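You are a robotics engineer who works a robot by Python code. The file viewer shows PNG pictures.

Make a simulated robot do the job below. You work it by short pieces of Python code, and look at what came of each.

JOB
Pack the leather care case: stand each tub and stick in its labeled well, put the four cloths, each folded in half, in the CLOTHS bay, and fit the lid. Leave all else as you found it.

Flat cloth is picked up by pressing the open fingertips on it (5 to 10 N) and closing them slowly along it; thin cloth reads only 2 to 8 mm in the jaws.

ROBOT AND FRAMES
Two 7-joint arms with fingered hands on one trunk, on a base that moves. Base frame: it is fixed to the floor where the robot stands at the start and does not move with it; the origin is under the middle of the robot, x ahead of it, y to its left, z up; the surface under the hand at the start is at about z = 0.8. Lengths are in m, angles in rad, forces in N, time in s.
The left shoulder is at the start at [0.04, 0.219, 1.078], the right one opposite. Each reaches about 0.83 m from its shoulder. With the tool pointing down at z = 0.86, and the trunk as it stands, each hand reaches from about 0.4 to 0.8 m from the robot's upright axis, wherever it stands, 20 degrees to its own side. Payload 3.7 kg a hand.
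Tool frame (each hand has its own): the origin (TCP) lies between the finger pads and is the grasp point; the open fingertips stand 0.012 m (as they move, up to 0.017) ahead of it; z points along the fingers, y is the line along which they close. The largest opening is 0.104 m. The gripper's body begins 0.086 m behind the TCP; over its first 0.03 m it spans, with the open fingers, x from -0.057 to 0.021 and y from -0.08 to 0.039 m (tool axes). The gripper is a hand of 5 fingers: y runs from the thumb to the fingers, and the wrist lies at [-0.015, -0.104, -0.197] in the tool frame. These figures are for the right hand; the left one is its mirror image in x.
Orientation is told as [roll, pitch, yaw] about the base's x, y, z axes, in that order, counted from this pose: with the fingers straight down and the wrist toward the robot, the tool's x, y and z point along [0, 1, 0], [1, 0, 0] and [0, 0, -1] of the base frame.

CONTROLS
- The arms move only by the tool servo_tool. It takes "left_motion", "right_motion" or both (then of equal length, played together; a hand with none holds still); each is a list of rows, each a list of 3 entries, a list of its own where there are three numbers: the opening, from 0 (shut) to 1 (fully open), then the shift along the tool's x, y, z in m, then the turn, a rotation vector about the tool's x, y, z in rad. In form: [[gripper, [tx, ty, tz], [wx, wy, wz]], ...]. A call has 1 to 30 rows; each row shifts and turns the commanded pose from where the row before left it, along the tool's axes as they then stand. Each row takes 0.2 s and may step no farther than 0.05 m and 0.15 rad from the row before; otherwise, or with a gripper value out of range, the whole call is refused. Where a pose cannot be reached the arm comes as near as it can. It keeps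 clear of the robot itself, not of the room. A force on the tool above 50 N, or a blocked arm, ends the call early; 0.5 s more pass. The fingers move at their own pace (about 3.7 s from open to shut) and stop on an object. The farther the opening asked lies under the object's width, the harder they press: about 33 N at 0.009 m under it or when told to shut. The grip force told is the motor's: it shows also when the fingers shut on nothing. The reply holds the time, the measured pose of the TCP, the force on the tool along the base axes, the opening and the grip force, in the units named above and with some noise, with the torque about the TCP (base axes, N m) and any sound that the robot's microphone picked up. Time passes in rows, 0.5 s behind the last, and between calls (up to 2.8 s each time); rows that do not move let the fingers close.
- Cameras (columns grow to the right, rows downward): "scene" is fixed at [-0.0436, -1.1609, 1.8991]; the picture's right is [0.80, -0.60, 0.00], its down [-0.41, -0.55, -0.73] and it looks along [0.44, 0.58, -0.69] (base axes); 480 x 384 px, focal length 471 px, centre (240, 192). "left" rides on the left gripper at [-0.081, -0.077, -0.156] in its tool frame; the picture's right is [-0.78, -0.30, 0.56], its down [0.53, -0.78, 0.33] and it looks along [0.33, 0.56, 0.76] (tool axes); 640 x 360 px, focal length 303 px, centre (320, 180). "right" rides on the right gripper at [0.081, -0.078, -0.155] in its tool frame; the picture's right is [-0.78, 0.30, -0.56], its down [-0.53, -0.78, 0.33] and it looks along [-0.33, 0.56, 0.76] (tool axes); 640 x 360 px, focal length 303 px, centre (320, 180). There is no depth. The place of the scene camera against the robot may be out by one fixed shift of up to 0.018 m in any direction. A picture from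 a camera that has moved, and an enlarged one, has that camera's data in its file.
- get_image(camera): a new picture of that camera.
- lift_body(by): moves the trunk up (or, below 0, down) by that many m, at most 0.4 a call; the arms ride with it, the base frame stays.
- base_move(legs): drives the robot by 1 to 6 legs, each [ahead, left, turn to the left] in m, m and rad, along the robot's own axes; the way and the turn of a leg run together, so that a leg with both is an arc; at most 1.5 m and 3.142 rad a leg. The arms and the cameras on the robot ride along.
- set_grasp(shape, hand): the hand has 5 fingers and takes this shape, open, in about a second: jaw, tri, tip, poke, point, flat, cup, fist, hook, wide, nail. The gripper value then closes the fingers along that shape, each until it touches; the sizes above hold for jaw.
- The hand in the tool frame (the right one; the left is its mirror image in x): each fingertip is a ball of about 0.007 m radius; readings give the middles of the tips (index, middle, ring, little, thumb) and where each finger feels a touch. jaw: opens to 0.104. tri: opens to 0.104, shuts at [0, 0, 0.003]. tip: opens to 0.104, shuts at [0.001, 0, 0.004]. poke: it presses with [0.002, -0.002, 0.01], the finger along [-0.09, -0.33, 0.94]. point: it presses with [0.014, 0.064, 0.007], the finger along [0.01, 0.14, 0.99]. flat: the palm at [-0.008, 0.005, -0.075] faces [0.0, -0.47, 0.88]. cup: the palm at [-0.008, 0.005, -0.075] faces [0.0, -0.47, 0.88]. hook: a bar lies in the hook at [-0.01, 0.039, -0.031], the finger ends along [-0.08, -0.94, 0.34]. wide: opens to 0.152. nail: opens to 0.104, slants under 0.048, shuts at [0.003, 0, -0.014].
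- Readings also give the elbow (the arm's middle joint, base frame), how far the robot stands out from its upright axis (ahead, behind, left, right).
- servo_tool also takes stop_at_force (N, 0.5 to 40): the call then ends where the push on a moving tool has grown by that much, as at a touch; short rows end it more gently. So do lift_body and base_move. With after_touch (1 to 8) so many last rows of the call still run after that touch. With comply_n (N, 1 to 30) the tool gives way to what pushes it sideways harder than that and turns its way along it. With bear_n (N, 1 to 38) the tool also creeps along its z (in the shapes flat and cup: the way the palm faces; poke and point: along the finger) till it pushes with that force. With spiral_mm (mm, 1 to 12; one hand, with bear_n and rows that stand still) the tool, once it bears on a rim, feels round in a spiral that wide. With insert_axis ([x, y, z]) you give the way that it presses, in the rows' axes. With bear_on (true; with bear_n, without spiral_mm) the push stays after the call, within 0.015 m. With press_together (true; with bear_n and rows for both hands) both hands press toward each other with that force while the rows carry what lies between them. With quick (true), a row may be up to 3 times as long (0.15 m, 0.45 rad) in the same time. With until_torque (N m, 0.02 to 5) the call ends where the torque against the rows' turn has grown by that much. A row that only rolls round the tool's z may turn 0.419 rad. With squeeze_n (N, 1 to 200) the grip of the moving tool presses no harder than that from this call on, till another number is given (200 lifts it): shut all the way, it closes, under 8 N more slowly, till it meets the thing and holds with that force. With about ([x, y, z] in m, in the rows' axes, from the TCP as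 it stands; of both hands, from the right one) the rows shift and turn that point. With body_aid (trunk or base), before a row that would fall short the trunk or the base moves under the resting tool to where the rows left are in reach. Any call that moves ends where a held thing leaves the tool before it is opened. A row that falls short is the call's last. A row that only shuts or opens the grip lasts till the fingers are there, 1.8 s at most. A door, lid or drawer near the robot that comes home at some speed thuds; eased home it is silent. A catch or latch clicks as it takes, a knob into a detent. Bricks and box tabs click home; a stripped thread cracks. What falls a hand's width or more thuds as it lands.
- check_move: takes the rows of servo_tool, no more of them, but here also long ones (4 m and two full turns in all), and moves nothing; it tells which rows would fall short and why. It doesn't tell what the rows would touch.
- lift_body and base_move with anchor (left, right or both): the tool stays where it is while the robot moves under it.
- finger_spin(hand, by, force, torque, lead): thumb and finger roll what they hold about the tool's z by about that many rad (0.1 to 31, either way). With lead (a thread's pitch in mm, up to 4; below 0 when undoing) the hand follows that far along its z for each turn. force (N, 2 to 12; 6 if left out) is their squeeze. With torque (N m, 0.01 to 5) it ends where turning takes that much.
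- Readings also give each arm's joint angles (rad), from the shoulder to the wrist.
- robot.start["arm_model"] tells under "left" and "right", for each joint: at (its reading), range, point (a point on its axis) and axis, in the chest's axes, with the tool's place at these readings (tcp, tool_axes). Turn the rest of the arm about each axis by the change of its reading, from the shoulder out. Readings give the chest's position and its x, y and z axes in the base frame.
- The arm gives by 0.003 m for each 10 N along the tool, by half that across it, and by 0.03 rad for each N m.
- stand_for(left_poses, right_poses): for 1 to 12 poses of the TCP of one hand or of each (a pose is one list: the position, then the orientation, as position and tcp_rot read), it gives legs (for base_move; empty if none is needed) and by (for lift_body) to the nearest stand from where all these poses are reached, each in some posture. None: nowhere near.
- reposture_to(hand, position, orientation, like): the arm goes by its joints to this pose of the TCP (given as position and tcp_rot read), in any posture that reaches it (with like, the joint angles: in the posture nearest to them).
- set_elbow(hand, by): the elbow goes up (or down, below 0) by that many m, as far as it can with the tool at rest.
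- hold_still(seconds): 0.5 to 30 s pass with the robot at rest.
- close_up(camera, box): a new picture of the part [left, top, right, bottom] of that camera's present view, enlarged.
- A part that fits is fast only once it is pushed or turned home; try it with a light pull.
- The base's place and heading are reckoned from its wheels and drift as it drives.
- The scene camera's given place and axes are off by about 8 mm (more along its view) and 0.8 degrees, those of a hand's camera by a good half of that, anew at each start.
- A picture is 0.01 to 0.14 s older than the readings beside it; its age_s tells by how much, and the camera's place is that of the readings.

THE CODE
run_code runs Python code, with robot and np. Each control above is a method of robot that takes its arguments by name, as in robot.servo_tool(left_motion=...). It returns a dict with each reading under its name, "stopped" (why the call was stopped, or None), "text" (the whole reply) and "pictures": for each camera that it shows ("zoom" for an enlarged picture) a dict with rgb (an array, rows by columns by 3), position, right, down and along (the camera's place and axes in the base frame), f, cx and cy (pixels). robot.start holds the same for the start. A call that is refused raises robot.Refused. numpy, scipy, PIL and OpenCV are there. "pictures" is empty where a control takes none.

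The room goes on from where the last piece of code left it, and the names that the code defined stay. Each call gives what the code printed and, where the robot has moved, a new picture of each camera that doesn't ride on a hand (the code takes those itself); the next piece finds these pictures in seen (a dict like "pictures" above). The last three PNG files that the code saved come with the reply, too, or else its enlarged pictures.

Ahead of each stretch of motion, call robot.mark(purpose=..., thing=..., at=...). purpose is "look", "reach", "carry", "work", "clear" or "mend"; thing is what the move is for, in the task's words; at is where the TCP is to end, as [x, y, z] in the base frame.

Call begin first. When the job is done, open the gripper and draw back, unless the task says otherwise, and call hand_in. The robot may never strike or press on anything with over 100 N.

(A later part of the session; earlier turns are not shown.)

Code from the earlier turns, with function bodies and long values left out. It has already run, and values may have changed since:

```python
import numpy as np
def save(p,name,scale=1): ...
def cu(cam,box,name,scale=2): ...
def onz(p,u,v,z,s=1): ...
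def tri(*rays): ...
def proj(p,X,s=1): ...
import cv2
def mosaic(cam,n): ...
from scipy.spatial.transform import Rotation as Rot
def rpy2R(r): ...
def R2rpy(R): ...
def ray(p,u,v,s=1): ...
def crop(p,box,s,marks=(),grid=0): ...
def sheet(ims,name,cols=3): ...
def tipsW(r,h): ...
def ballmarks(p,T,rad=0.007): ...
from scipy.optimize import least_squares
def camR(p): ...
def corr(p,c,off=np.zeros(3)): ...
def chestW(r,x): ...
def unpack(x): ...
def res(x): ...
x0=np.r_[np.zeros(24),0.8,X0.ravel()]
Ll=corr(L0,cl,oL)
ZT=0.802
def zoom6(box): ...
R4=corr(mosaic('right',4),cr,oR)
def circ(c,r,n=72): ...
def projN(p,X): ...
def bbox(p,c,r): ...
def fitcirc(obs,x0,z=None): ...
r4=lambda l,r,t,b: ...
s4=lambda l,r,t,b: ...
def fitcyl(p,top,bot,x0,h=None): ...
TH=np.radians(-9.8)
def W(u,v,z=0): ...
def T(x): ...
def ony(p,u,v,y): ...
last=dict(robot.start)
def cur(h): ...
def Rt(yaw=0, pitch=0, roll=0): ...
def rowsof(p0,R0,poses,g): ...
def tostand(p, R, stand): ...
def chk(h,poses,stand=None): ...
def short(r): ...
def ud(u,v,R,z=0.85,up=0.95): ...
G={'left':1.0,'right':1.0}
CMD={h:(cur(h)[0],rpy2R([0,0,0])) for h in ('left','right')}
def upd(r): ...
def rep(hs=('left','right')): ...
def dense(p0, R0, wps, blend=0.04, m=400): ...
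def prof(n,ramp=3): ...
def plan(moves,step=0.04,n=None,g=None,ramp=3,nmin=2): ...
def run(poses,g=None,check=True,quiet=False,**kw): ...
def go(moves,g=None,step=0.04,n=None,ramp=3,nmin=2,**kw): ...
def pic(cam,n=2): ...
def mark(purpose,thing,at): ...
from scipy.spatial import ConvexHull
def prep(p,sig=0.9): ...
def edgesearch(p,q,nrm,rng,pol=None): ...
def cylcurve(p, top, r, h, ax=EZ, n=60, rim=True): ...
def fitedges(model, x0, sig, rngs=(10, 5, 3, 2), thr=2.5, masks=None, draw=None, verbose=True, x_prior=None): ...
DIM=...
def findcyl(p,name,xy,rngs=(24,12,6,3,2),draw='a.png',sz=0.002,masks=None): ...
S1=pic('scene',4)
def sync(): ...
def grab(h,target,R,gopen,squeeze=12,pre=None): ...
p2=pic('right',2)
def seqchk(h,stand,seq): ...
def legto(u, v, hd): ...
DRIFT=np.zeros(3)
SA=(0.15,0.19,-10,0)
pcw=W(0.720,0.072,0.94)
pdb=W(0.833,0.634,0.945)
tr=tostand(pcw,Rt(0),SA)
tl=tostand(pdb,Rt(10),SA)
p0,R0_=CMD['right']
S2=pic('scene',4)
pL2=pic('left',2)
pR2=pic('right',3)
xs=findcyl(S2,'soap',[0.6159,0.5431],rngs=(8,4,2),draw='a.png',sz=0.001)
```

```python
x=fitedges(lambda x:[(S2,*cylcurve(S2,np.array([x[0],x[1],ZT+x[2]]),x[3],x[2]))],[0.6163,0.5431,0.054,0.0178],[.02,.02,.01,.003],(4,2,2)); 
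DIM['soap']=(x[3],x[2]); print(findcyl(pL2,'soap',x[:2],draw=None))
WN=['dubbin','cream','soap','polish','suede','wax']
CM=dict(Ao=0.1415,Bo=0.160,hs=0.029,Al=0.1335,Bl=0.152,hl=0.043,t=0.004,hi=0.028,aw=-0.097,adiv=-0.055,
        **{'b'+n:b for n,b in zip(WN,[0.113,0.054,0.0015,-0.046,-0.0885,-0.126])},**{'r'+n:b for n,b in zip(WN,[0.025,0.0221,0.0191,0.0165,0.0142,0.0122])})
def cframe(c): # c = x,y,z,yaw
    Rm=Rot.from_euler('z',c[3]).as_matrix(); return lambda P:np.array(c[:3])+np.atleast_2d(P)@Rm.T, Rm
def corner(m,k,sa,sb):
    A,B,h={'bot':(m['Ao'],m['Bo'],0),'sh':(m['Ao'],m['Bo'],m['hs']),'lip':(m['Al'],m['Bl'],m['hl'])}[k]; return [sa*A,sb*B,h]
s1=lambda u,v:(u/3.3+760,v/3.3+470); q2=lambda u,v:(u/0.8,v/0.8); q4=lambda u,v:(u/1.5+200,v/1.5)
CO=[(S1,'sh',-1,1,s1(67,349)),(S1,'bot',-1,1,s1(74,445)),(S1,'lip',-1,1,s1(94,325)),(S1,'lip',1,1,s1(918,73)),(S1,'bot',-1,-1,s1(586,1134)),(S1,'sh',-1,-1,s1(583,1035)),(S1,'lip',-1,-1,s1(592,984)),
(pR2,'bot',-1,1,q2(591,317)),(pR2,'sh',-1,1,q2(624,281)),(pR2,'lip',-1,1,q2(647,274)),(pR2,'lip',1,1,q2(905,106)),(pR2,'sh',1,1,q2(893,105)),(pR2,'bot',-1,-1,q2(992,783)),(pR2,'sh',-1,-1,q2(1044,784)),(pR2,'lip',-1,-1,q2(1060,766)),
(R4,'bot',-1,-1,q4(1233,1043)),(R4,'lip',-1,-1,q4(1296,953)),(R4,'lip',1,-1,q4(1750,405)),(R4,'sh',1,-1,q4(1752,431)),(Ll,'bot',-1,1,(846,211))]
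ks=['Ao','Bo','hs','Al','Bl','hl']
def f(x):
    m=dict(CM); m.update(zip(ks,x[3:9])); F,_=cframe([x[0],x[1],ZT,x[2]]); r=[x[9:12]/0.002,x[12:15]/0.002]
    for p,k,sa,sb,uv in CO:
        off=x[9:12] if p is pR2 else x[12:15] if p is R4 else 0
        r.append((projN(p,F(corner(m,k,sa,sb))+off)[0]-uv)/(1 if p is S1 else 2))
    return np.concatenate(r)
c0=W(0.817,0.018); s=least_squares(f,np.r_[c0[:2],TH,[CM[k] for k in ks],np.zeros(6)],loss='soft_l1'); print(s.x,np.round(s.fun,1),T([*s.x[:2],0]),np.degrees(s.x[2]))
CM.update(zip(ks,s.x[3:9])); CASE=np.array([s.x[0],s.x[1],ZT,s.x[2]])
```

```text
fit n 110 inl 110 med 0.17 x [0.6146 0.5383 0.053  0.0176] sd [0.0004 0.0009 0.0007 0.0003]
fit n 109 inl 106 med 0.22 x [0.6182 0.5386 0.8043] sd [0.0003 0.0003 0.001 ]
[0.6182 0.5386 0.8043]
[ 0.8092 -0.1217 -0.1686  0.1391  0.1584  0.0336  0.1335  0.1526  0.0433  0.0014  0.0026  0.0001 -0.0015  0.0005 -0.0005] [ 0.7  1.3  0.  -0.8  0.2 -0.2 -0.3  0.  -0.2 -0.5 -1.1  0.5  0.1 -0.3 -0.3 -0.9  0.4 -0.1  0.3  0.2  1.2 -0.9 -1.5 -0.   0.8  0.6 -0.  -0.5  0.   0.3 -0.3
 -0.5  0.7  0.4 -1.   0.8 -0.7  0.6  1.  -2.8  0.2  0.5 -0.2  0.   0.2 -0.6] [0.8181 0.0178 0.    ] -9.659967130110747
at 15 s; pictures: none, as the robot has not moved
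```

```python
from matplotlib.path import Path as MPath
HM=np.array([(600,395),(630,320),(700,255),(800,228),(885,228),(1000,308),(1190,410),(1290,470),(1290,730),(760,730),(545,705),(545,570),(575,510),(660,500),(690,440)],float)
def handmask(p,q):
    if p.get('cam','scene')=='scene': return np.zeros(len(q),bool)
    s=1280/p['rgb'].shape[1]; qq=q*s
    if p['cam']=='left': qq=np.c_[1295-qq[:,0],qq[:,1]-8]
    m=MPath(HM).contains_points(qq)
    for poly in p.get('occ',[]): m|=MPath(poly).contains_points(q)
    return m
def visible(m,Pl,caml):
    # local points against the four walls and the divider
    ok=np.ones(len(Pl),bool); d=caml-Pl
    for ax,val,h,lim in [(0,-m['Al']+m['t'],m['hl'],m['Bl']),(0,m['Al']-m['t'],m['hl'],m['Bl']),(1,-m['Bl']+m['t'],m['hl'],m['Al']),(1,m['Bl']-m['t'],m['hl'],m['Al'])]:
        t=(val-Pl[:,ax])/(d[:,ax]+1e-12); X=Pl+d*t[:,None]
        ok&=~((t>0.003)&(t<1)&(X[:,2]<h+0.0015)&(abs(X[:,1-ax])<lim))
    return ok
def seg(a,b,n):
    a,b=np.array(a,float),np.array(b,float); k=np.linspace(0.04,0.96,n); return a+np.outer(k,b-a),np.tile((b-a)/np.linalg.norm(b-a),(n,1))
def casecurves(m,caml,wells=WN,outer=True):
    Ps=[];Ts=[];Vs=[]
    def add(pt,vis=False): Ps.append(pt[0]);Ts.append(pt[1]);Vs.append(np.full(len(pt[0]),vis))
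    A=np.linspace(0,2*np.pi,36,endpoint=False)
    for n in wells: add((np.array([m['aw'],m['b'+n],m['hi']])+m['r'+n]*np.c_[np.cos(A),np.sin(A),0*A],np.c_[-np.sin(A),np.cos(A),0*A]),True)
    Ai,Bi=m['Al']-m['t'],m['Bl']-m['t']
    if caml[0]<m['adiv']: add(seg([m['adiv'],-Bi,m['hi']],[m['adiv'],Bi,m['hi']],30),True)
    if caml[0]<-Ai: add(seg([-Ai,-Bi,m['hl']],[-Ai,Bi,m['hl']],30))
    if outer:
        for ax,sg in ((0,-1),(0,1),(1,-1),(1,1)):
            O=(m['Ao'],m['Bo']);Lp=(m['Al'],m['Bl']); c=caml[ax]*sg
            if c>O[ax]+0.004: H,z=O,0
            elif (c-O[ax])/(caml[2]-m['hs'])*(m['hl']-m['hs'])+O[ax]>Lp[ax]+0.001: H,z=O,m['hs']
            else: H,z=Lp,m['hl']
            a=[0,0,z];b=[0,0,z]; a[ax]=b[ax]=sg*H[ax]; a[1-ax]=-H[1-ax]; b[1-ax]=H[1-ax]; add(seg(a,b,30))
    return np.vstack(Ps),np.vstack(Ts),np.concatenate(Vs)
def casemodel(p,c,m,keep,wells=WN,outer=True):
    F,Rm=cframe(c)
    if 'caml' not in keep: keep['caml']=Rm.T@(np.array(p['position'])-c[:3]); keep['m']=dict(m)
    Pl,Tl,Vs=casecurves(m,keep['caml'],wells,outer)
    if 'ok' not in keep: keep['ok']=(~Vs|visible(m,Pl,keep['caml']))&(((F(Pl)-p['position'])@p['along'])>0.05)
    return F(Pl[keep['ok']]),Tl[keep['ok']]@Rm.T
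R4['cam']='right';Ll['cam']='left'
pR2['occ']=[np.array([(780,720),(820,650),(960,590),(1090,650),(1090,830),(850,840)])]
S1['occ']=[]
F,Rm=cframe(CASE)
for n,w in dict(polish=(0.7048,-0.1502),suede=(0.6979,-0.192),wax=(0.6915,-0.2292),soap=(0.7129,-0.1035),cream=(0.7217,-0.0517),dubbin=(0.7319,0.0065)).items():
    l=Rm.T@(np.r_[w,0.83]-CASE[:3]); print(n,l); CM['b'+n]=l[1]
CM['aw']=-0.098; CM['adiv']=-0.060
ks=['Ao','Bo','hs','Al','Bl','hl','t','hi','aw','adiv']+['b'+n for n in WN]+['r'+n for n in WN]
keeps=[{},{},{},{}]; PP=[S1,R4,pR2,Ll]
def model(x):
    m=dict(CM); m.update(zip(ks,x[3:3+len(ks)])); o=x[3+len(ks):].reshape(-1,6); out=[]
    for i,p in enumerate(PP):
        Pn,Tn=casemodel(p,np.array([x[0],x[1],ZT,x[2]]),m,keeps[i])
        if i>0: Pn=(Pn-p['position'])@Rot.from_rotvec(o[i-1,3:]).as_matrix().T+p['position']+o[i-1,:3]
        out.append((p,Pn,Tn))
    return out
x0=np.r_[CASE[[0,1,3]],[CM[k] for k in ks],[-0.0015,0.0005,-0.0005,0,0,0,0.0014,0.0026,0,0,0,0],np.zeros(6)]
x=fitedges(model,x0,[.005,.005,.01]+[0.002]*len(ks)+([.002]*3+[.003]*3)*3,(6,4,3,2),thr=2.0,masks=lambda p,q,k:handmask(p,q),draw='a.png',verbose=False)
print(x[:3],dict(zip(ks,np.round(x[3:],4))),x[3+len(ks):].reshape(-1,6))
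```

```text
Traceback (most recent call last):
  File "code21", line 2, in <module>
    from matplotlib.path import Path as MPath
ModuleNotFoundError: No module named 'matplotlib'
at 15 s; pictures: none, as the robot has not moved
```

```python
def inpoly(poly,q):
    c=np.asarray(poly,np.float32).reshape(-1,1,2); return np.array([cv2.pointPolygonTest(c,(float(u),float(v)),False)>=0 for u,v in q],bool)
HM=np.array([(600,395),(630,320),(700,255),(800,228),(885,228),(1000,308),(1190,410),(1290,470),(1290,730),(760,730),(545,705),(545,570),(575,510),(660,500),(690,440)],float)
def handmask(p,q):
    m=np.zeros(len(q),bool)
    if p.get('cam','scene')!='scene':
        s=1280/p['rgb'].shape[1]; qq=q*s
        if p['cam']=='left': qq=np.c_[1295-qq[:,0],qq[:,1]-8]
        m=inpoly(HM,qq)
    for poly in p.get('occ',[]): m|=inpoly(poly,q)
    return m
def visible(m,Pl,caml):
    ok=np.ones(len(Pl),bool); d=caml-Pl
    for ax,val,h,lim in [(0,-m['Al']+m['t'],m['hl'],m['Bl']),(0,m['Al']-m['t'],m['hl'],m['Bl']),(1,-m['Bl']+m['t'],m['hl'],m['Al']),(1,m['Bl']-m['t'],m['hl'],m['Al'])]:
        t=(val-Pl[:,ax])/(d[:,ax]+1e-12); X=Pl+d*t[:,None]
        ok&=~((t>0.003)&(t<1)&(X[:,2]<h+0.0015)&(abs(X[:,1-ax])<lim))
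    return ok
def seg(a,b,n):
    a,b=np.array(a,float),np.array(b,float); k=np.linspace(0.04,0.96,n); return a+np.outer(k,b-a),np.tile((b-a)/np.linalg.norm(b-a),(n,1))
def casecurves(m,caml,wells=WN,outer=True,m0=None):
    Ps=[];Ts=[];Vs=[]; m0=m0 or m
    def add(pt,vis=False): Ps.append(pt[0]);Ts.append(pt[1]);Vs.append(np.full(len(pt[0]),vis))
    A=np.linspace(0,2*np.pi,36,endpoint=False)
    for n in wells: add((np.array([m['aw'],m['b'+n],m['hi']])+m['r'+n]*np.c_[np.cos(A),np.sin(A),0*A],np.c_[-np.sin(A),np.cos(A),0*A]),True)
    Ai,Bi=m['Al']-m['t'],m['Bl']-m['t']
    if caml[0]<-0.065: add(seg([m['adiv'],-Bi,m['hi']],[m['adiv'],Bi,m['hi']],30),True)
    if caml[0]<-0.13: add(seg([-Ai,-Bi,m['hl']],[-Ai,Bi,m['hl']],30))
    if outer:
        for ax,sg in ((0,-1),(0,1),(1,-1),(1,1)):
            O=(m['Ao'],m['Bo']);Lp=(m['Al'],m['Bl']); O0=(m0['Ao'],m0['Bo']);L0_=(m0['Al'],m0['Bl']); c=caml[ax]*sg
            if c>O0[ax]: H,z=O,0
            elif (c-O0[ax])/(caml[2]-m0['hs'])*(m0['hl']-m0['hs'])+O0[ax]>L0_[ax]: H,z=O,m['hs']
            else: H,z=Lp,m['hl']
            a=[0,0,z];b=[0,0,z]; a[ax]=b[ax]=sg*H[ax]; a[1-ax]=-H[1-ax]; b[1-ax]=H[1-ax]; add(seg(a,b,30))
    return np.vstack(Ps),np.vstack(Ts),np.concatenate(Vs)
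def casemodel(p,c,m,keep,wells=WN,outer=True):
    F,Rm=cframe(c)
    if 'caml' not in keep: keep['caml']=Rm.T@(np.array(p['position'])-c[:3]); keep['m']=dict(m)
    Pl,Tl,Vs=casecurves(m,keep['caml'],wells,outer,keep['m'])
    if 'ok' not in keep: keep['ok']=(~Vs|visible(m,Pl,keep['caml']))&(((F(Pl)-p['position'])@p['along'])>0.05)
    return F(Pl[keep['ok']]),Tl[keep['ok']]@Rm.T
R4['cam']='right';Ll['cam']='left'
pR2['occ']=[np.array([(780,720),(820,650),(960,590),(1090,650),(1090,830),(850,840)])]
S1['occ']=[np.array([(1237,515),(1060,850),(1400,850)])]
F,Rm=cframe(CASE)
for n,w in dict(polish=(0.7048,-0.1502),suede=(0.6979,-0.192),wax=(0.6915,-0.2292),soap=(0.7129,-0.1035),cream=(0.7217,-0.0517),dubbin=(0.7319,0.0065)).items():
    l=Rm.T@(np.r_[w,0.83]-CASE[:3]); print(n,l); CM['b'+n]=l[1]
CM['aw']=-0.098; CM['adiv']=-0.060
ks=['Ao','Bo','hs','Al','Bl','hl','t','hi','aw','adiv']+['b'+n for n in WN]+['r'+n for n in WN]
keeps=[{},{},{},{}]; PP=[S1,R4,pR2,Ll]
def model(x):
    m=dict(CM); m.update(zip(ks,x[3:3+len(ks)])); o=x[3+len(ks):].reshape(-1,6); out=[]
    for i,p in enumerate(PP):
        Pn,Tn=casemodel(p,np.array([x[0],x[1],ZT,x[2]]),m,keeps[i])
        if i>0: Pn=(Pn-p['position'])@Rot.from_rotvec(o[i-1,3:]).as_matrix().T+p['position']+o[i-1,:3]
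        out.append((p,Pn,Tn))
    return out
x0=np.r_[CASE[[0,1,3]],[CM[k] for k in ks],[-0.0015,0.0005,-0.0005,0,0,0,0.0014,0.0026,0,0,0,0],np.zeros(6)]
x=fitedges(model,x0,[.005,.005,.01]+[0.002]*len(ks)+([.002]*3+[.003]*3)*3,(6,4,3,2),thr=2.0,masks=lambda p,q,k:handmask(p,q),draw='a.png',verbose=False)
print(x[:3],{k:round(float(v),4) for k,v in zip(ks,x[3:])},x[3+len(ks):].reshape(-1,6))
```

```text
polish [-0.0981 -0.0456  0.028 ]
suede [-0.0979 -0.088   0.028 ]
wax [-0.098  -0.1257  0.028 ]
soap [-0.0979  0.0018  0.028 ]
cream [-0.098   0.0543  0.028 ]
dubbin [-0.0977  0.1134  0.028 ]
[ 0.8079 -0.1226 -0.1702] {'Ao': 0.1391, 'Bo': 0.159, 'hs': 0.0331, 'Al': 0.133, 'Bl': 0.1533, 'hl': 0.044, 't': 0.0041, 'hi': 0.0287, 'aw': -0.0972, 'adiv': -0.0607, 'bdubbin': 0.1131, 'bcream': 0.0543, 'bsoap': 0.0015, 'bpolish': -0.0459, 'bsuede': -0.0882, 'bwax': -0.1261, 'rdubbin': 0.0249, 'rcream': 0.0219, 'rsoap': 0.019, 'rpolish': 0.0165, 'rsuede': 0.014, 'rwax': 0.0121} [[ 0.0002  0.0004 -0.0014  0.0006 -0.0011  0.0017]
 [ 0.0016  0.0032  0.      0.001  -0.0001  0.0011]
 [ 0.0003  0.0006  0.0001  0.0016  0.0003 -0.0012]]
at 15 s; pictures: a.png
```

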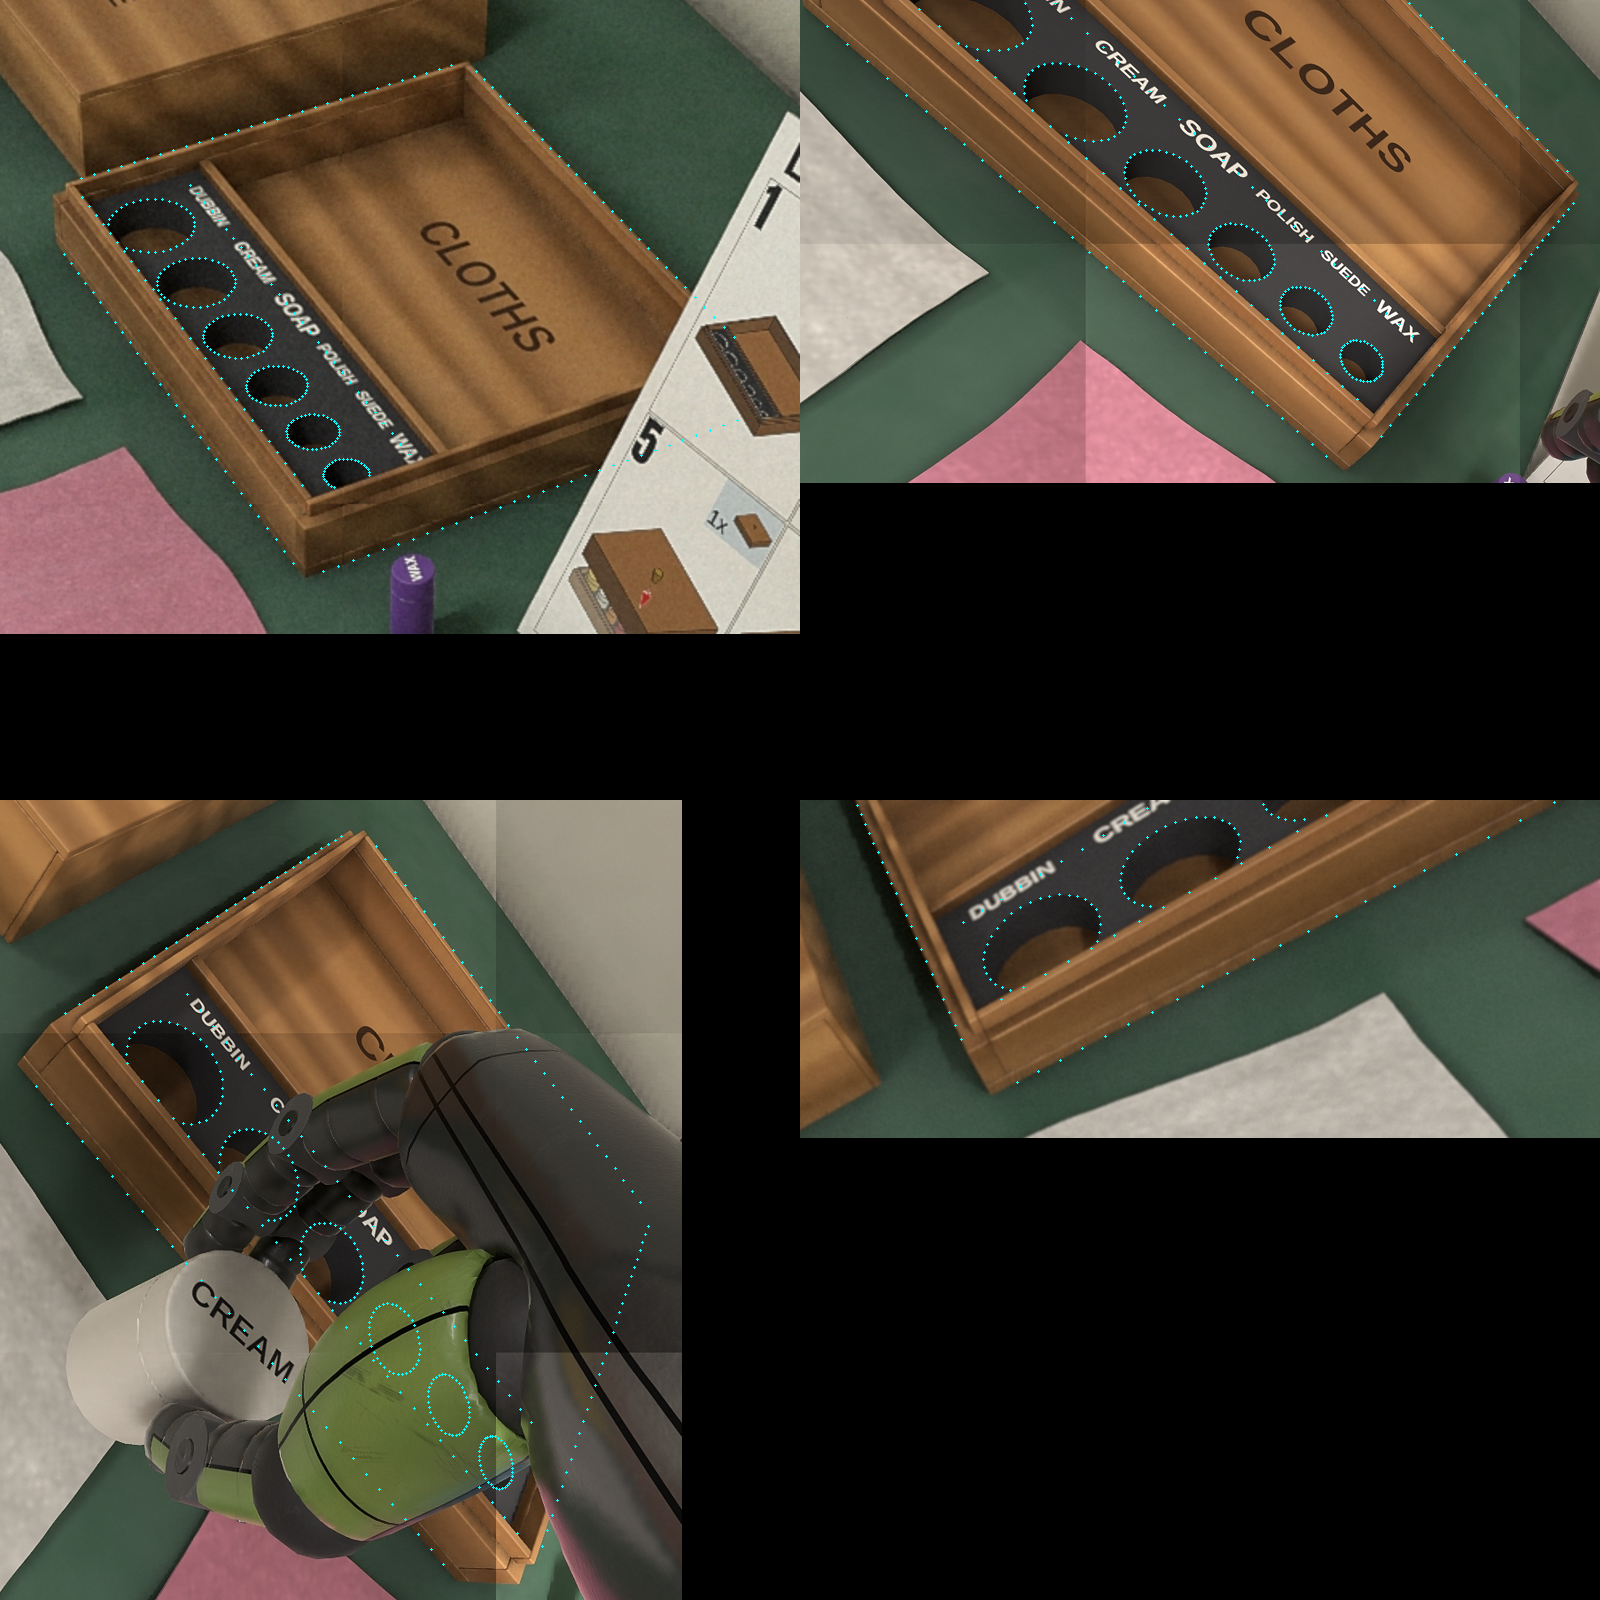

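```python
x0=x.copy(); x0[3+ks.index('adiv')]=-0.054; keeps=[{},{},{},{}]
x=fitedges(model,x0,[.005,.005,.01]+[0.002]*len(ks)+([.002]*3+[.003]*3)*3,(6,4,3,2),thr=2.0,masks=lambda p,q,k:handmask(p,q),verbose=False)
CM.update({k:float(v) for k,v in zip(ks,x[3:])}); CASE=np.array([x[0],x[1],ZT,x[2]]); CASE0=CASE.copy()
print(CASE,{k:round(v,4) for k,v in CM.items()})
mark('carry','CREAM tub',W(0.72,0.072,0.94))
r=upd(robot.base_move(legs=[legto(*SA[:3])])); sync(); rep(); print(r['stands out'],T([*last['robot x, y, heading'][:2],0]),np.degrees(last['robot x, y, heading'][2]-TH))
pL3=pic('left',2); pR3=pic('right',3); save(pL3,'a.png'); save(pR3,'b.png',0.8)
```

```text
[ 0.8075 -0.1227  0.802  -0.1705] {'Ao': 0.1387, 'Bo': 0.1591, 'hs': 0.0328, 'Al': 0.1331, 'Bl': 0.1531, 'hl': 0.0443, 't': 0.0045, 'hi': 0.0289, 'aw': -0.0969, 'adiv': -0.0557, 'bdubbin': 0.1131, 'bcream': 0.0543, 'bsoap': 0.0015, 'bpolish': -0.0459, 'bsuede': -0.0883, 'bwax': -0.1262, 'rdubbin': 0.0249, 'rcream': 0.0219, 'rsoap': 0.019, 'rpolish': 0.0165, 'rsuede': 0.014, 'rwax': 0.0121}
left T [0.834  0.6318 0.944 ] err [0. 0. 0.] [0. 0. 0.] F [0.3, 0.4, 0.2] w 0.0745 ff 0.1 elb [0.4469 0.6332 1.0561] q [1.384, 1.047, -0.963, 1.038, 1.093, -1.272, 0.251]
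right T [0.7199 0.0686 0.9382] err [0. 0. 0.] [0. 0. 0.] F [-0.2, -0.2, -0.9] w 0.032 ff 12.4 elb [ 0.4389 -0.1565  1.0279] q [1.381, 0.29, -1.098, 1.511, -2.314, 1.562, -2.288]
t 17.0 stopped None base [0.1841, 0.1689, -0.346] chest z 1.0764
[0.66, 0.39, 0.62, 0.37] [0.1527 0.1978 0.    ] -10.024339711526482
at 17 s; pictures: scene, a.png, b.png
```

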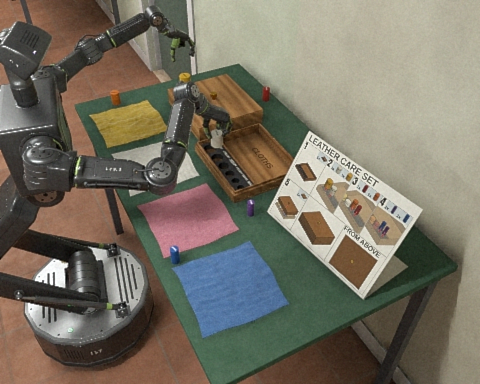

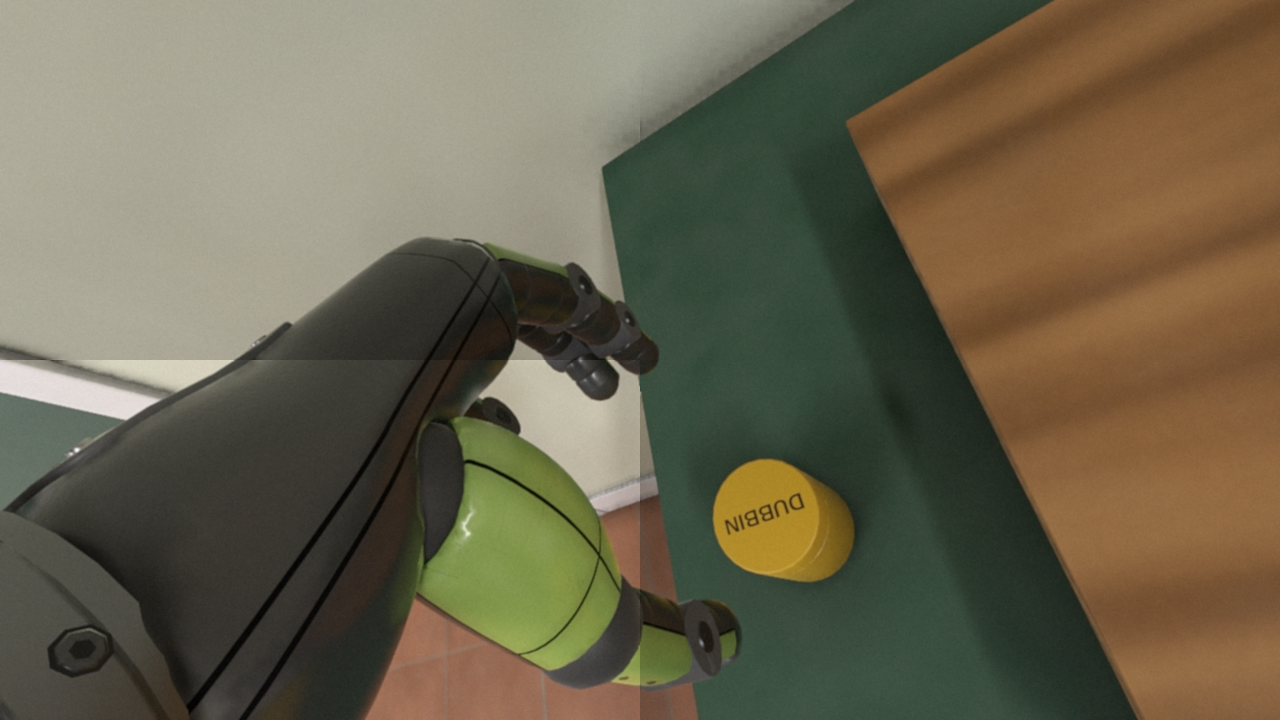

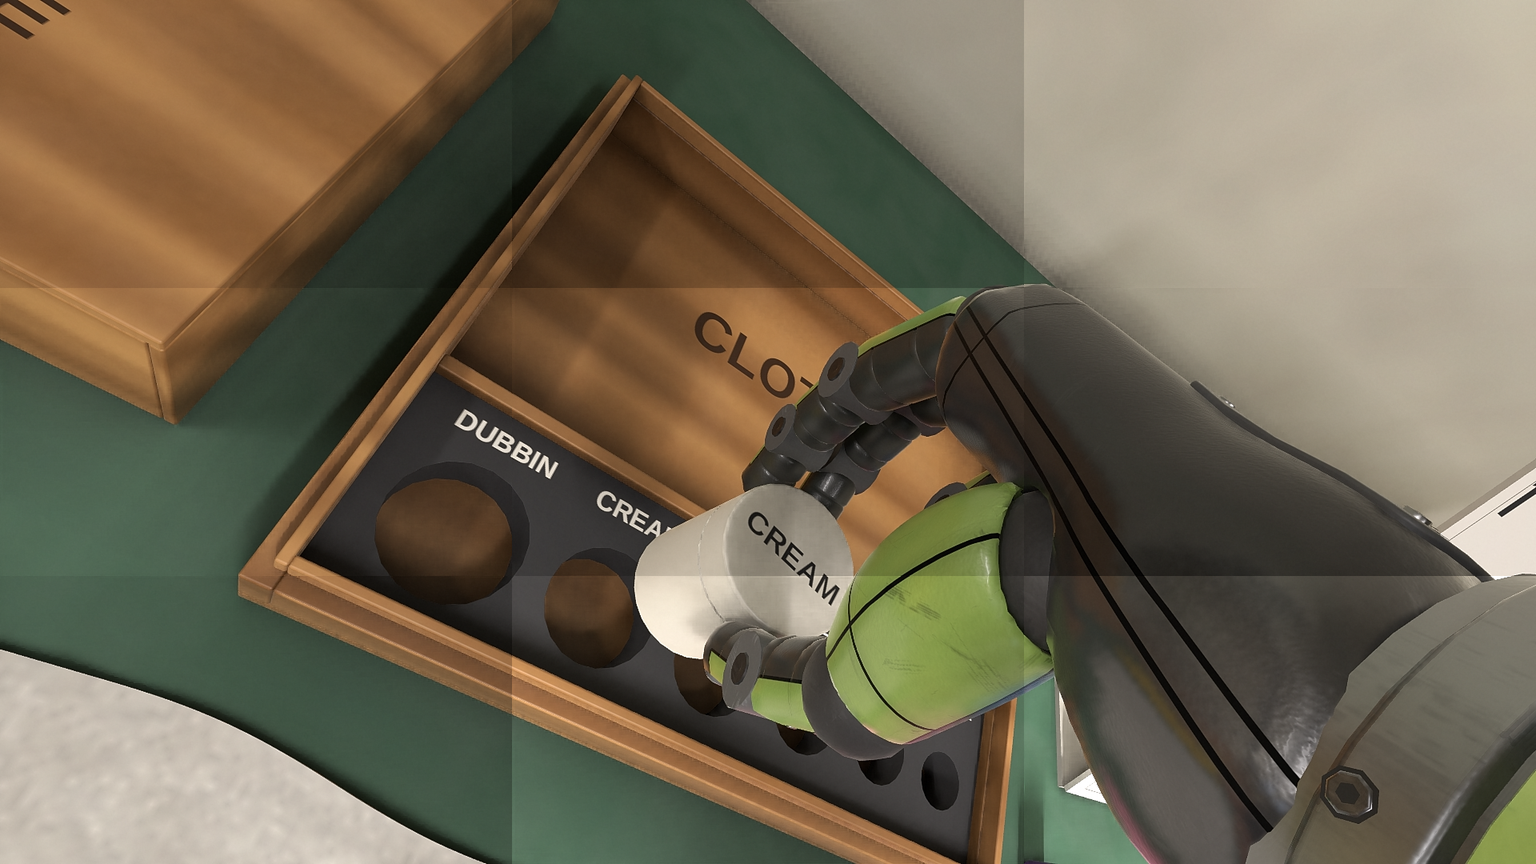

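```python
FM=[np.array([(640,388),(615,385),(612,410),(660,412),(705,440),(722,420),(700,370)],float),np.array([(575,545),(600,512),(640,515),(690,520),(700,470),(720,440),(760,500),(700,640),(575,590)],float)]
def findcase(p,c0,wells=WN,rngs=(30,15,8,4,2.5),draw='a.png',sig=(.02,.02,.003,.02,.003,.003)):
    keep={}
    def model(x):
        Pn,Tn=casemodel(p,x[:4],CM,keep,wells); Rr_=Rot.from_rotvec([x[4],x[5],0]).as_matrix(); piv=x[:3]+[0,0,0.03]
        return [(p,(Pn-piv)@Rr_.T+piv,Tn)]
    x=fitedges(model,np.r_[c0,0,0],sig,rngs,thr=2.0,masks=lambda p,q,k:handmask(p,q),draw=draw)
    return x
def wellpos(x,n):
    F,Rm=cframe(x[:4]); P=F([CM['aw'],CM['b'+n],CM['hi']])[0]
    if len(x)>4: piv=x[:3]+[0,0,0.03]; P=Rot.from_rotvec([x[4],x[5],0]).as_matrix()@(P-piv)+piv
    return P
def toolpose(p,h):
    s=p['state']; return np.array(s[h+'_position']),rpy2R(s[h+'_tcp_rot'])
def fingermask(p,h,q,rad=0.0095):
    # thumb and fingers as they stand, as capsules from the tips backwards
    pos,R=toolpose(p,h); ft=np.array(p['state'][h+'_fingertips']); m=np.zeros(len(q),bool); sx=1 if h=='right' else -1
    for tip,back,r0,r1 in [(ft[4],np.array([0,-0.036,-0.05]),0.0095,0.016),(ft[0],ft[0]*[1,1,0]+[0,0.015,-0.03],0.0085,0.009),(ft[1],ft[1]*[1,1,0]+[0,0.015,-0.03],0.0085,0.009)]:
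        for t in np.linspace(0,1,12):
            X=pos+R@(tip*(1-t)+back*t); c=projN(p,X)[0]; rr=(r0*(1-t)+r1*t)*p['f']/((X-p['position'])@p['along'])
            m|=np.linalg.norm(q-c,axis=1)<rr
    s=1280/p['rgb'].shape[1]; qq=q*s
    if h=='left': qq=np.c_[1305-qq[:,0],qq[:,1]-12]
    m|=inpoly([(683,545),(700,480),(740,430),(830,395),(900,400),(900,660),(700,660)],qq)
    return m
def inhand(p,h,name,top0,ax0=(0,0,-1),draw='b.png',rngs=(12,6,3,2),sz=0.0015):
    # top centre and axis of the held cylinder in the tool frame
    r,hh=DIM[name]; pos,R=toolpose(p,h); ax0=np.array(ax0,float)
    def geo(x): return x[:3],Rot.from_rotvec([x[3],x[4],0]).as_matrix()@ax0
    def model(x):
        t,a=geo(x); return [(p,*cylcurve(p,pos+R@t,r,hh,R@a,n=100))]
    x=fitedges(model,np.r_[top0,0,0],[.004,.004,sz,.05,.05],rngs,masks=lambda p,q,k:fingermask(p,h,q),draw=draw)
    t,a=geo(x); print('top',t,'axis',a,'bottom',t-a*hh); return t,a
def occl(p,h,name,t,a):
    pos,R=toolpose(p,h); r,hh=DIM[name]; Pn,_=cylcurve(p,pos+R@t,r+0.002,hh+0.002,R@a); q=projN(p,Pn); return q[ConvexHull(q).vertices]
tC,aC=inhand(pR3,'right','cream',[-0.0005,-0.0025,-0.0075])
inhand(p2,'right','cream',[-0.0005,-0.0025,-0.0075],draw=None)
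pR3['occ']=[occl(pR3,'right','cream',tC,aC)]
xR=findcase(pR3,CASE); print('well',wellpos(xR,'cream'),wellpos(CASE,'cream'))
DIM['dubbin']=(0.0237,0.05)
x=fitedges(lambda x:[(pL3,*cylcurve(pL3,np.array([x[0],x[1],x[4]+x[2]]),x[3],x[2]))],[0.9286,0.4832,0.05,0.0237,0.803],[.02,.02,.005,.0002,.002],(24,12,6,3,2),draw='c.png')
```

```text
fit n 51 inl 39 med 0.43 x [-0.0018  0.0006 -0.0074 -0.0084  0.0274] sd [0.0006 0.0006 0.0014 0.0066 0.0052]
top [-0.0018  0.0006 -0.0074] axis [-0.0274 -0.0084 -0.9996] bottom [-0.0005  0.001   0.0426]
fit n 64 inl 51 med 0.26 x [-0.0021 -0.0004 -0.0074  0.0215  0.007 ] sd [0.0006 0.0007 0.0014 0.0095 0.0062]
top [-0.0021 -0.0004 -0.0074] axis [-0.007   0.0215 -0.9997] bottom [-0.0017 -0.0015  0.0426]
fit n 141 inl 131 med 0.18 x [ 0.8107 -0.1207  0.8019 -0.1707  0.0002 -0.002 ] sd [0.0001 0.0001 0.0003 0.001  0.0025 0.0016]
well [ 0.7244 -0.0507  0.8306] [ 0.7212 -0.0527  0.8309]
fit n 109 inl 106 med 0.2 x [0.9337 0.4825 0.0499 0.0238 0.8034] sd [0.0004 0.0004 0.0009 0.0001 0.0017]
at 17 s; pictures: b.png, a.png, c.png
```

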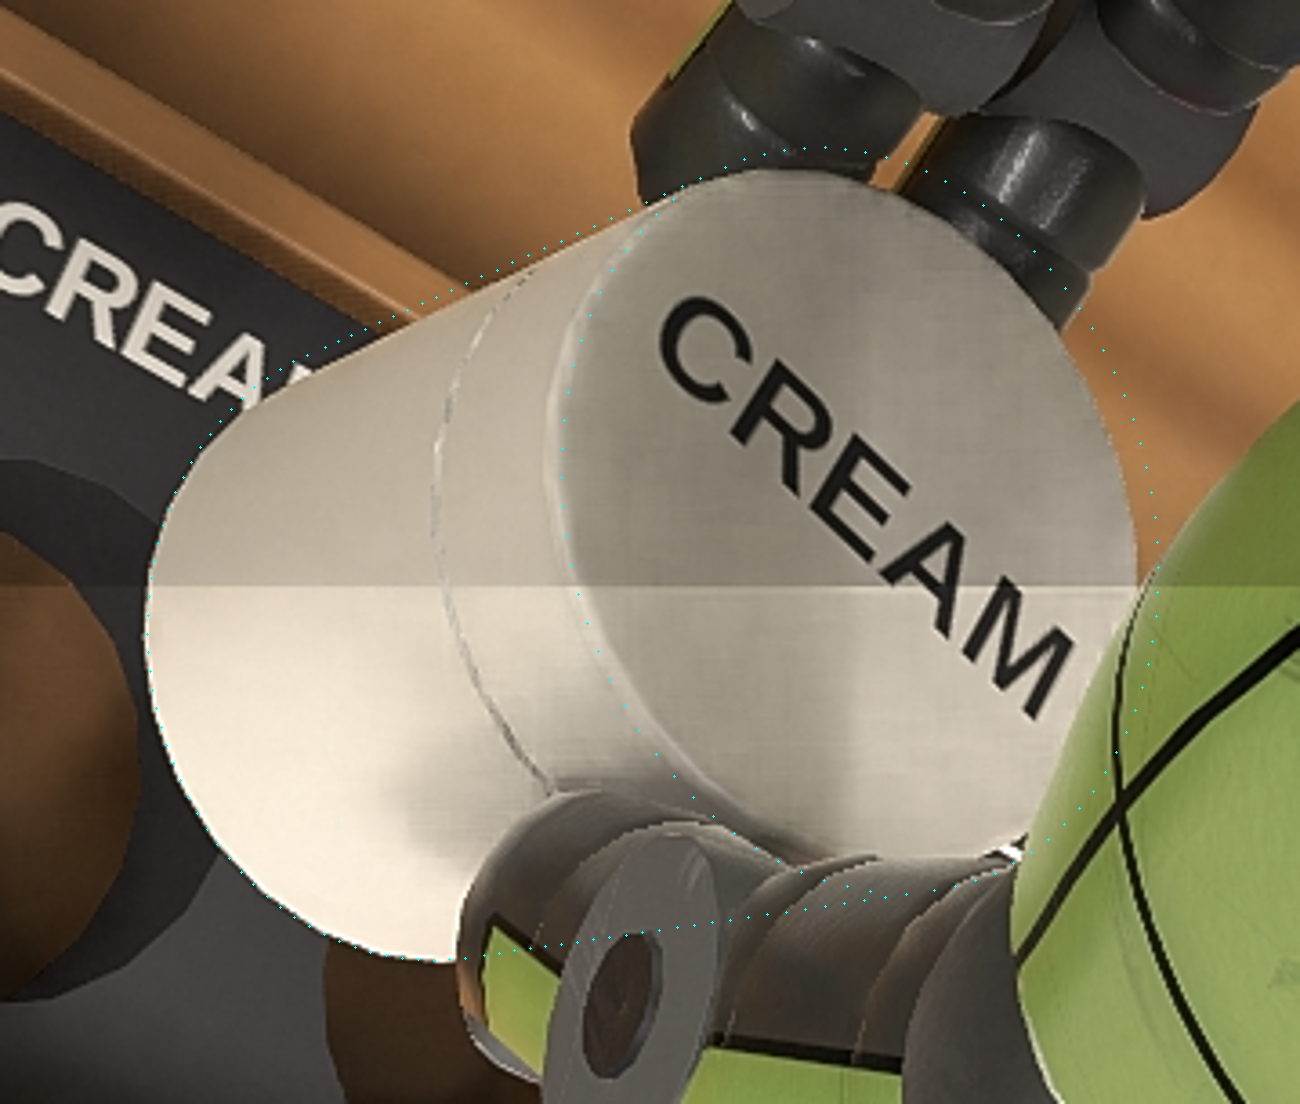

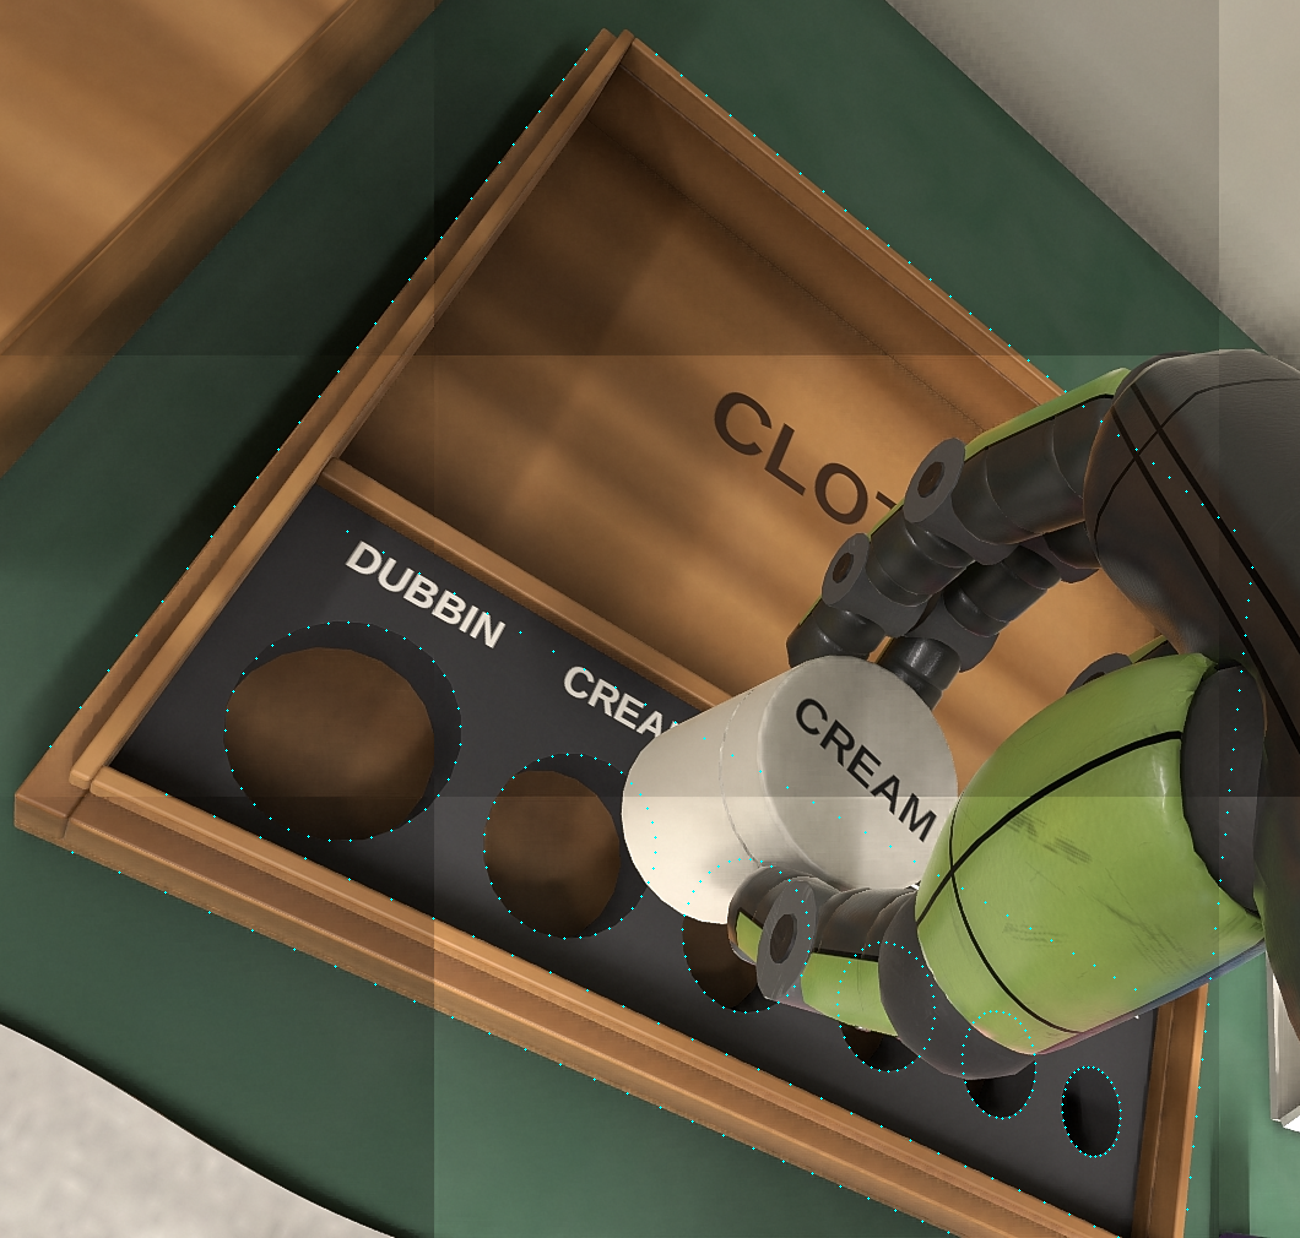

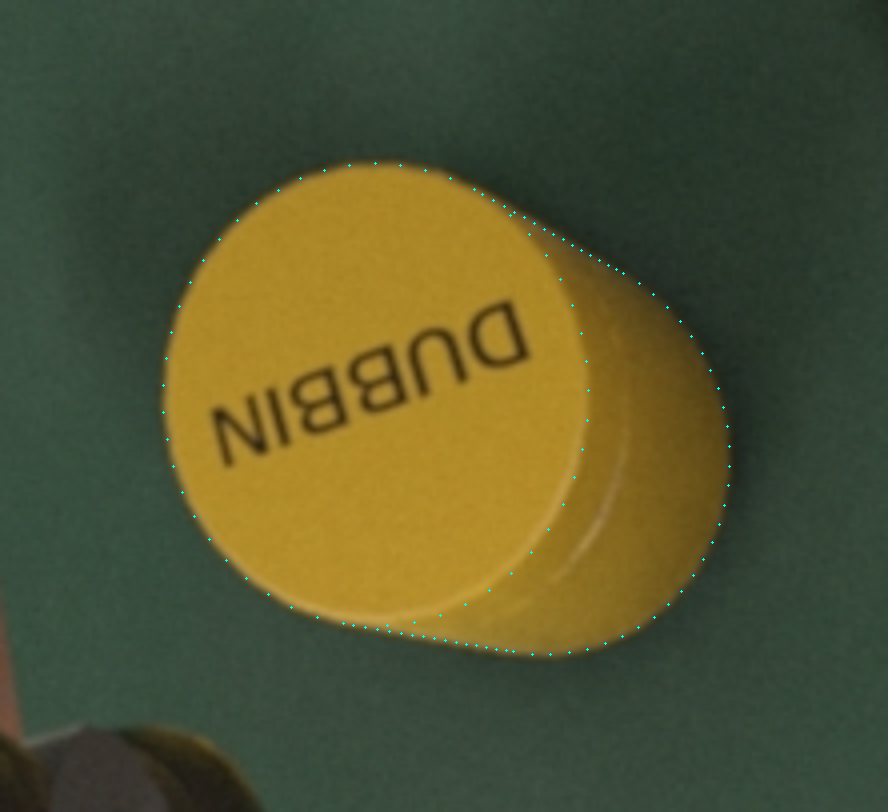

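```python
CM['adiv']=-0.0485
def fingermask(p,h,q):
    pos,R=toolpose(p,h); ft=np.array(p['state'][h+'_fingertips']); m=np.zeros(len(q),bool)
    for tip,back,r0,r1 in [(ft[4],np.array([0,-0.036,-0.05]),0.009,0.014)]:
        for t in np.linspace(0,1,12):
            X=pos+R@(tip*(1-t)+back*t); c=projN(p,X)[0]; rr=(r0*(1-t)+r1*t)*p['f']/((X-p['position'])@p['along'])
            m|=np.linalg.norm(q-c,axis=1)<rr
    s=1280/p['rgb'].shape[1]; qq=q*s
    if h=='left': qq=np.c_[1305-qq[:,0],qq[:,1]-12]
    m|=inpoly([(683,545),(700,480),(740,430),(830,395),(900,400),(900,660),(700,660)],qq)
    return m
tC,aC=inhand(pR3,'right','cream',[-0.0005,-0.002,-0.0075],rngs=(20,12,6,3,2))
inhand(p2,'right','cream',[-0.0005,-0.002,-0.0075],draw=None)
pR3['occ']=[occl(pR3,'right','cream',tC,aC)]
xR=findcase(pR3,xR[:4],rngs=(8,4,2.5)); print('well',wellpos(xR,'cream'))
```

```text
fit n 68 inl 49 med 0.58 x [-0.0024  0.0007 -0.0062 -0.0113  0.0283] sd [0.0004 0.0006 0.001  0.0085 0.0045]
top [-0.0024  0.0007 -0.0062] axis [-0.0283 -0.0113 -0.9995] bottom [-0.001   0.0013  0.0438]
fit n 82 inl 66 med 0.28 x [-0.0022 -0.0004 -0.007   0.0206  0.0087] sd [0.0005 0.0006 0.0011 0.0089 0.0053]
top [-0.0022 -0.0004 -0.007 ] axis [-0.0087  0.0206 -0.9997] bottom [-0.0017 -0.0015  0.043 ]
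fit n 135 inl 128 med 0.18 x [ 0.8107 -0.1207  0.8019 -0.1707  0.0003 -0.0019] sd [0.0001 0.0001 0.0003 0.001  0.0025 0.0016]
well [ 0.7244 -0.0507  0.8306]
at 17 s; pictures: b.png, a.png
```

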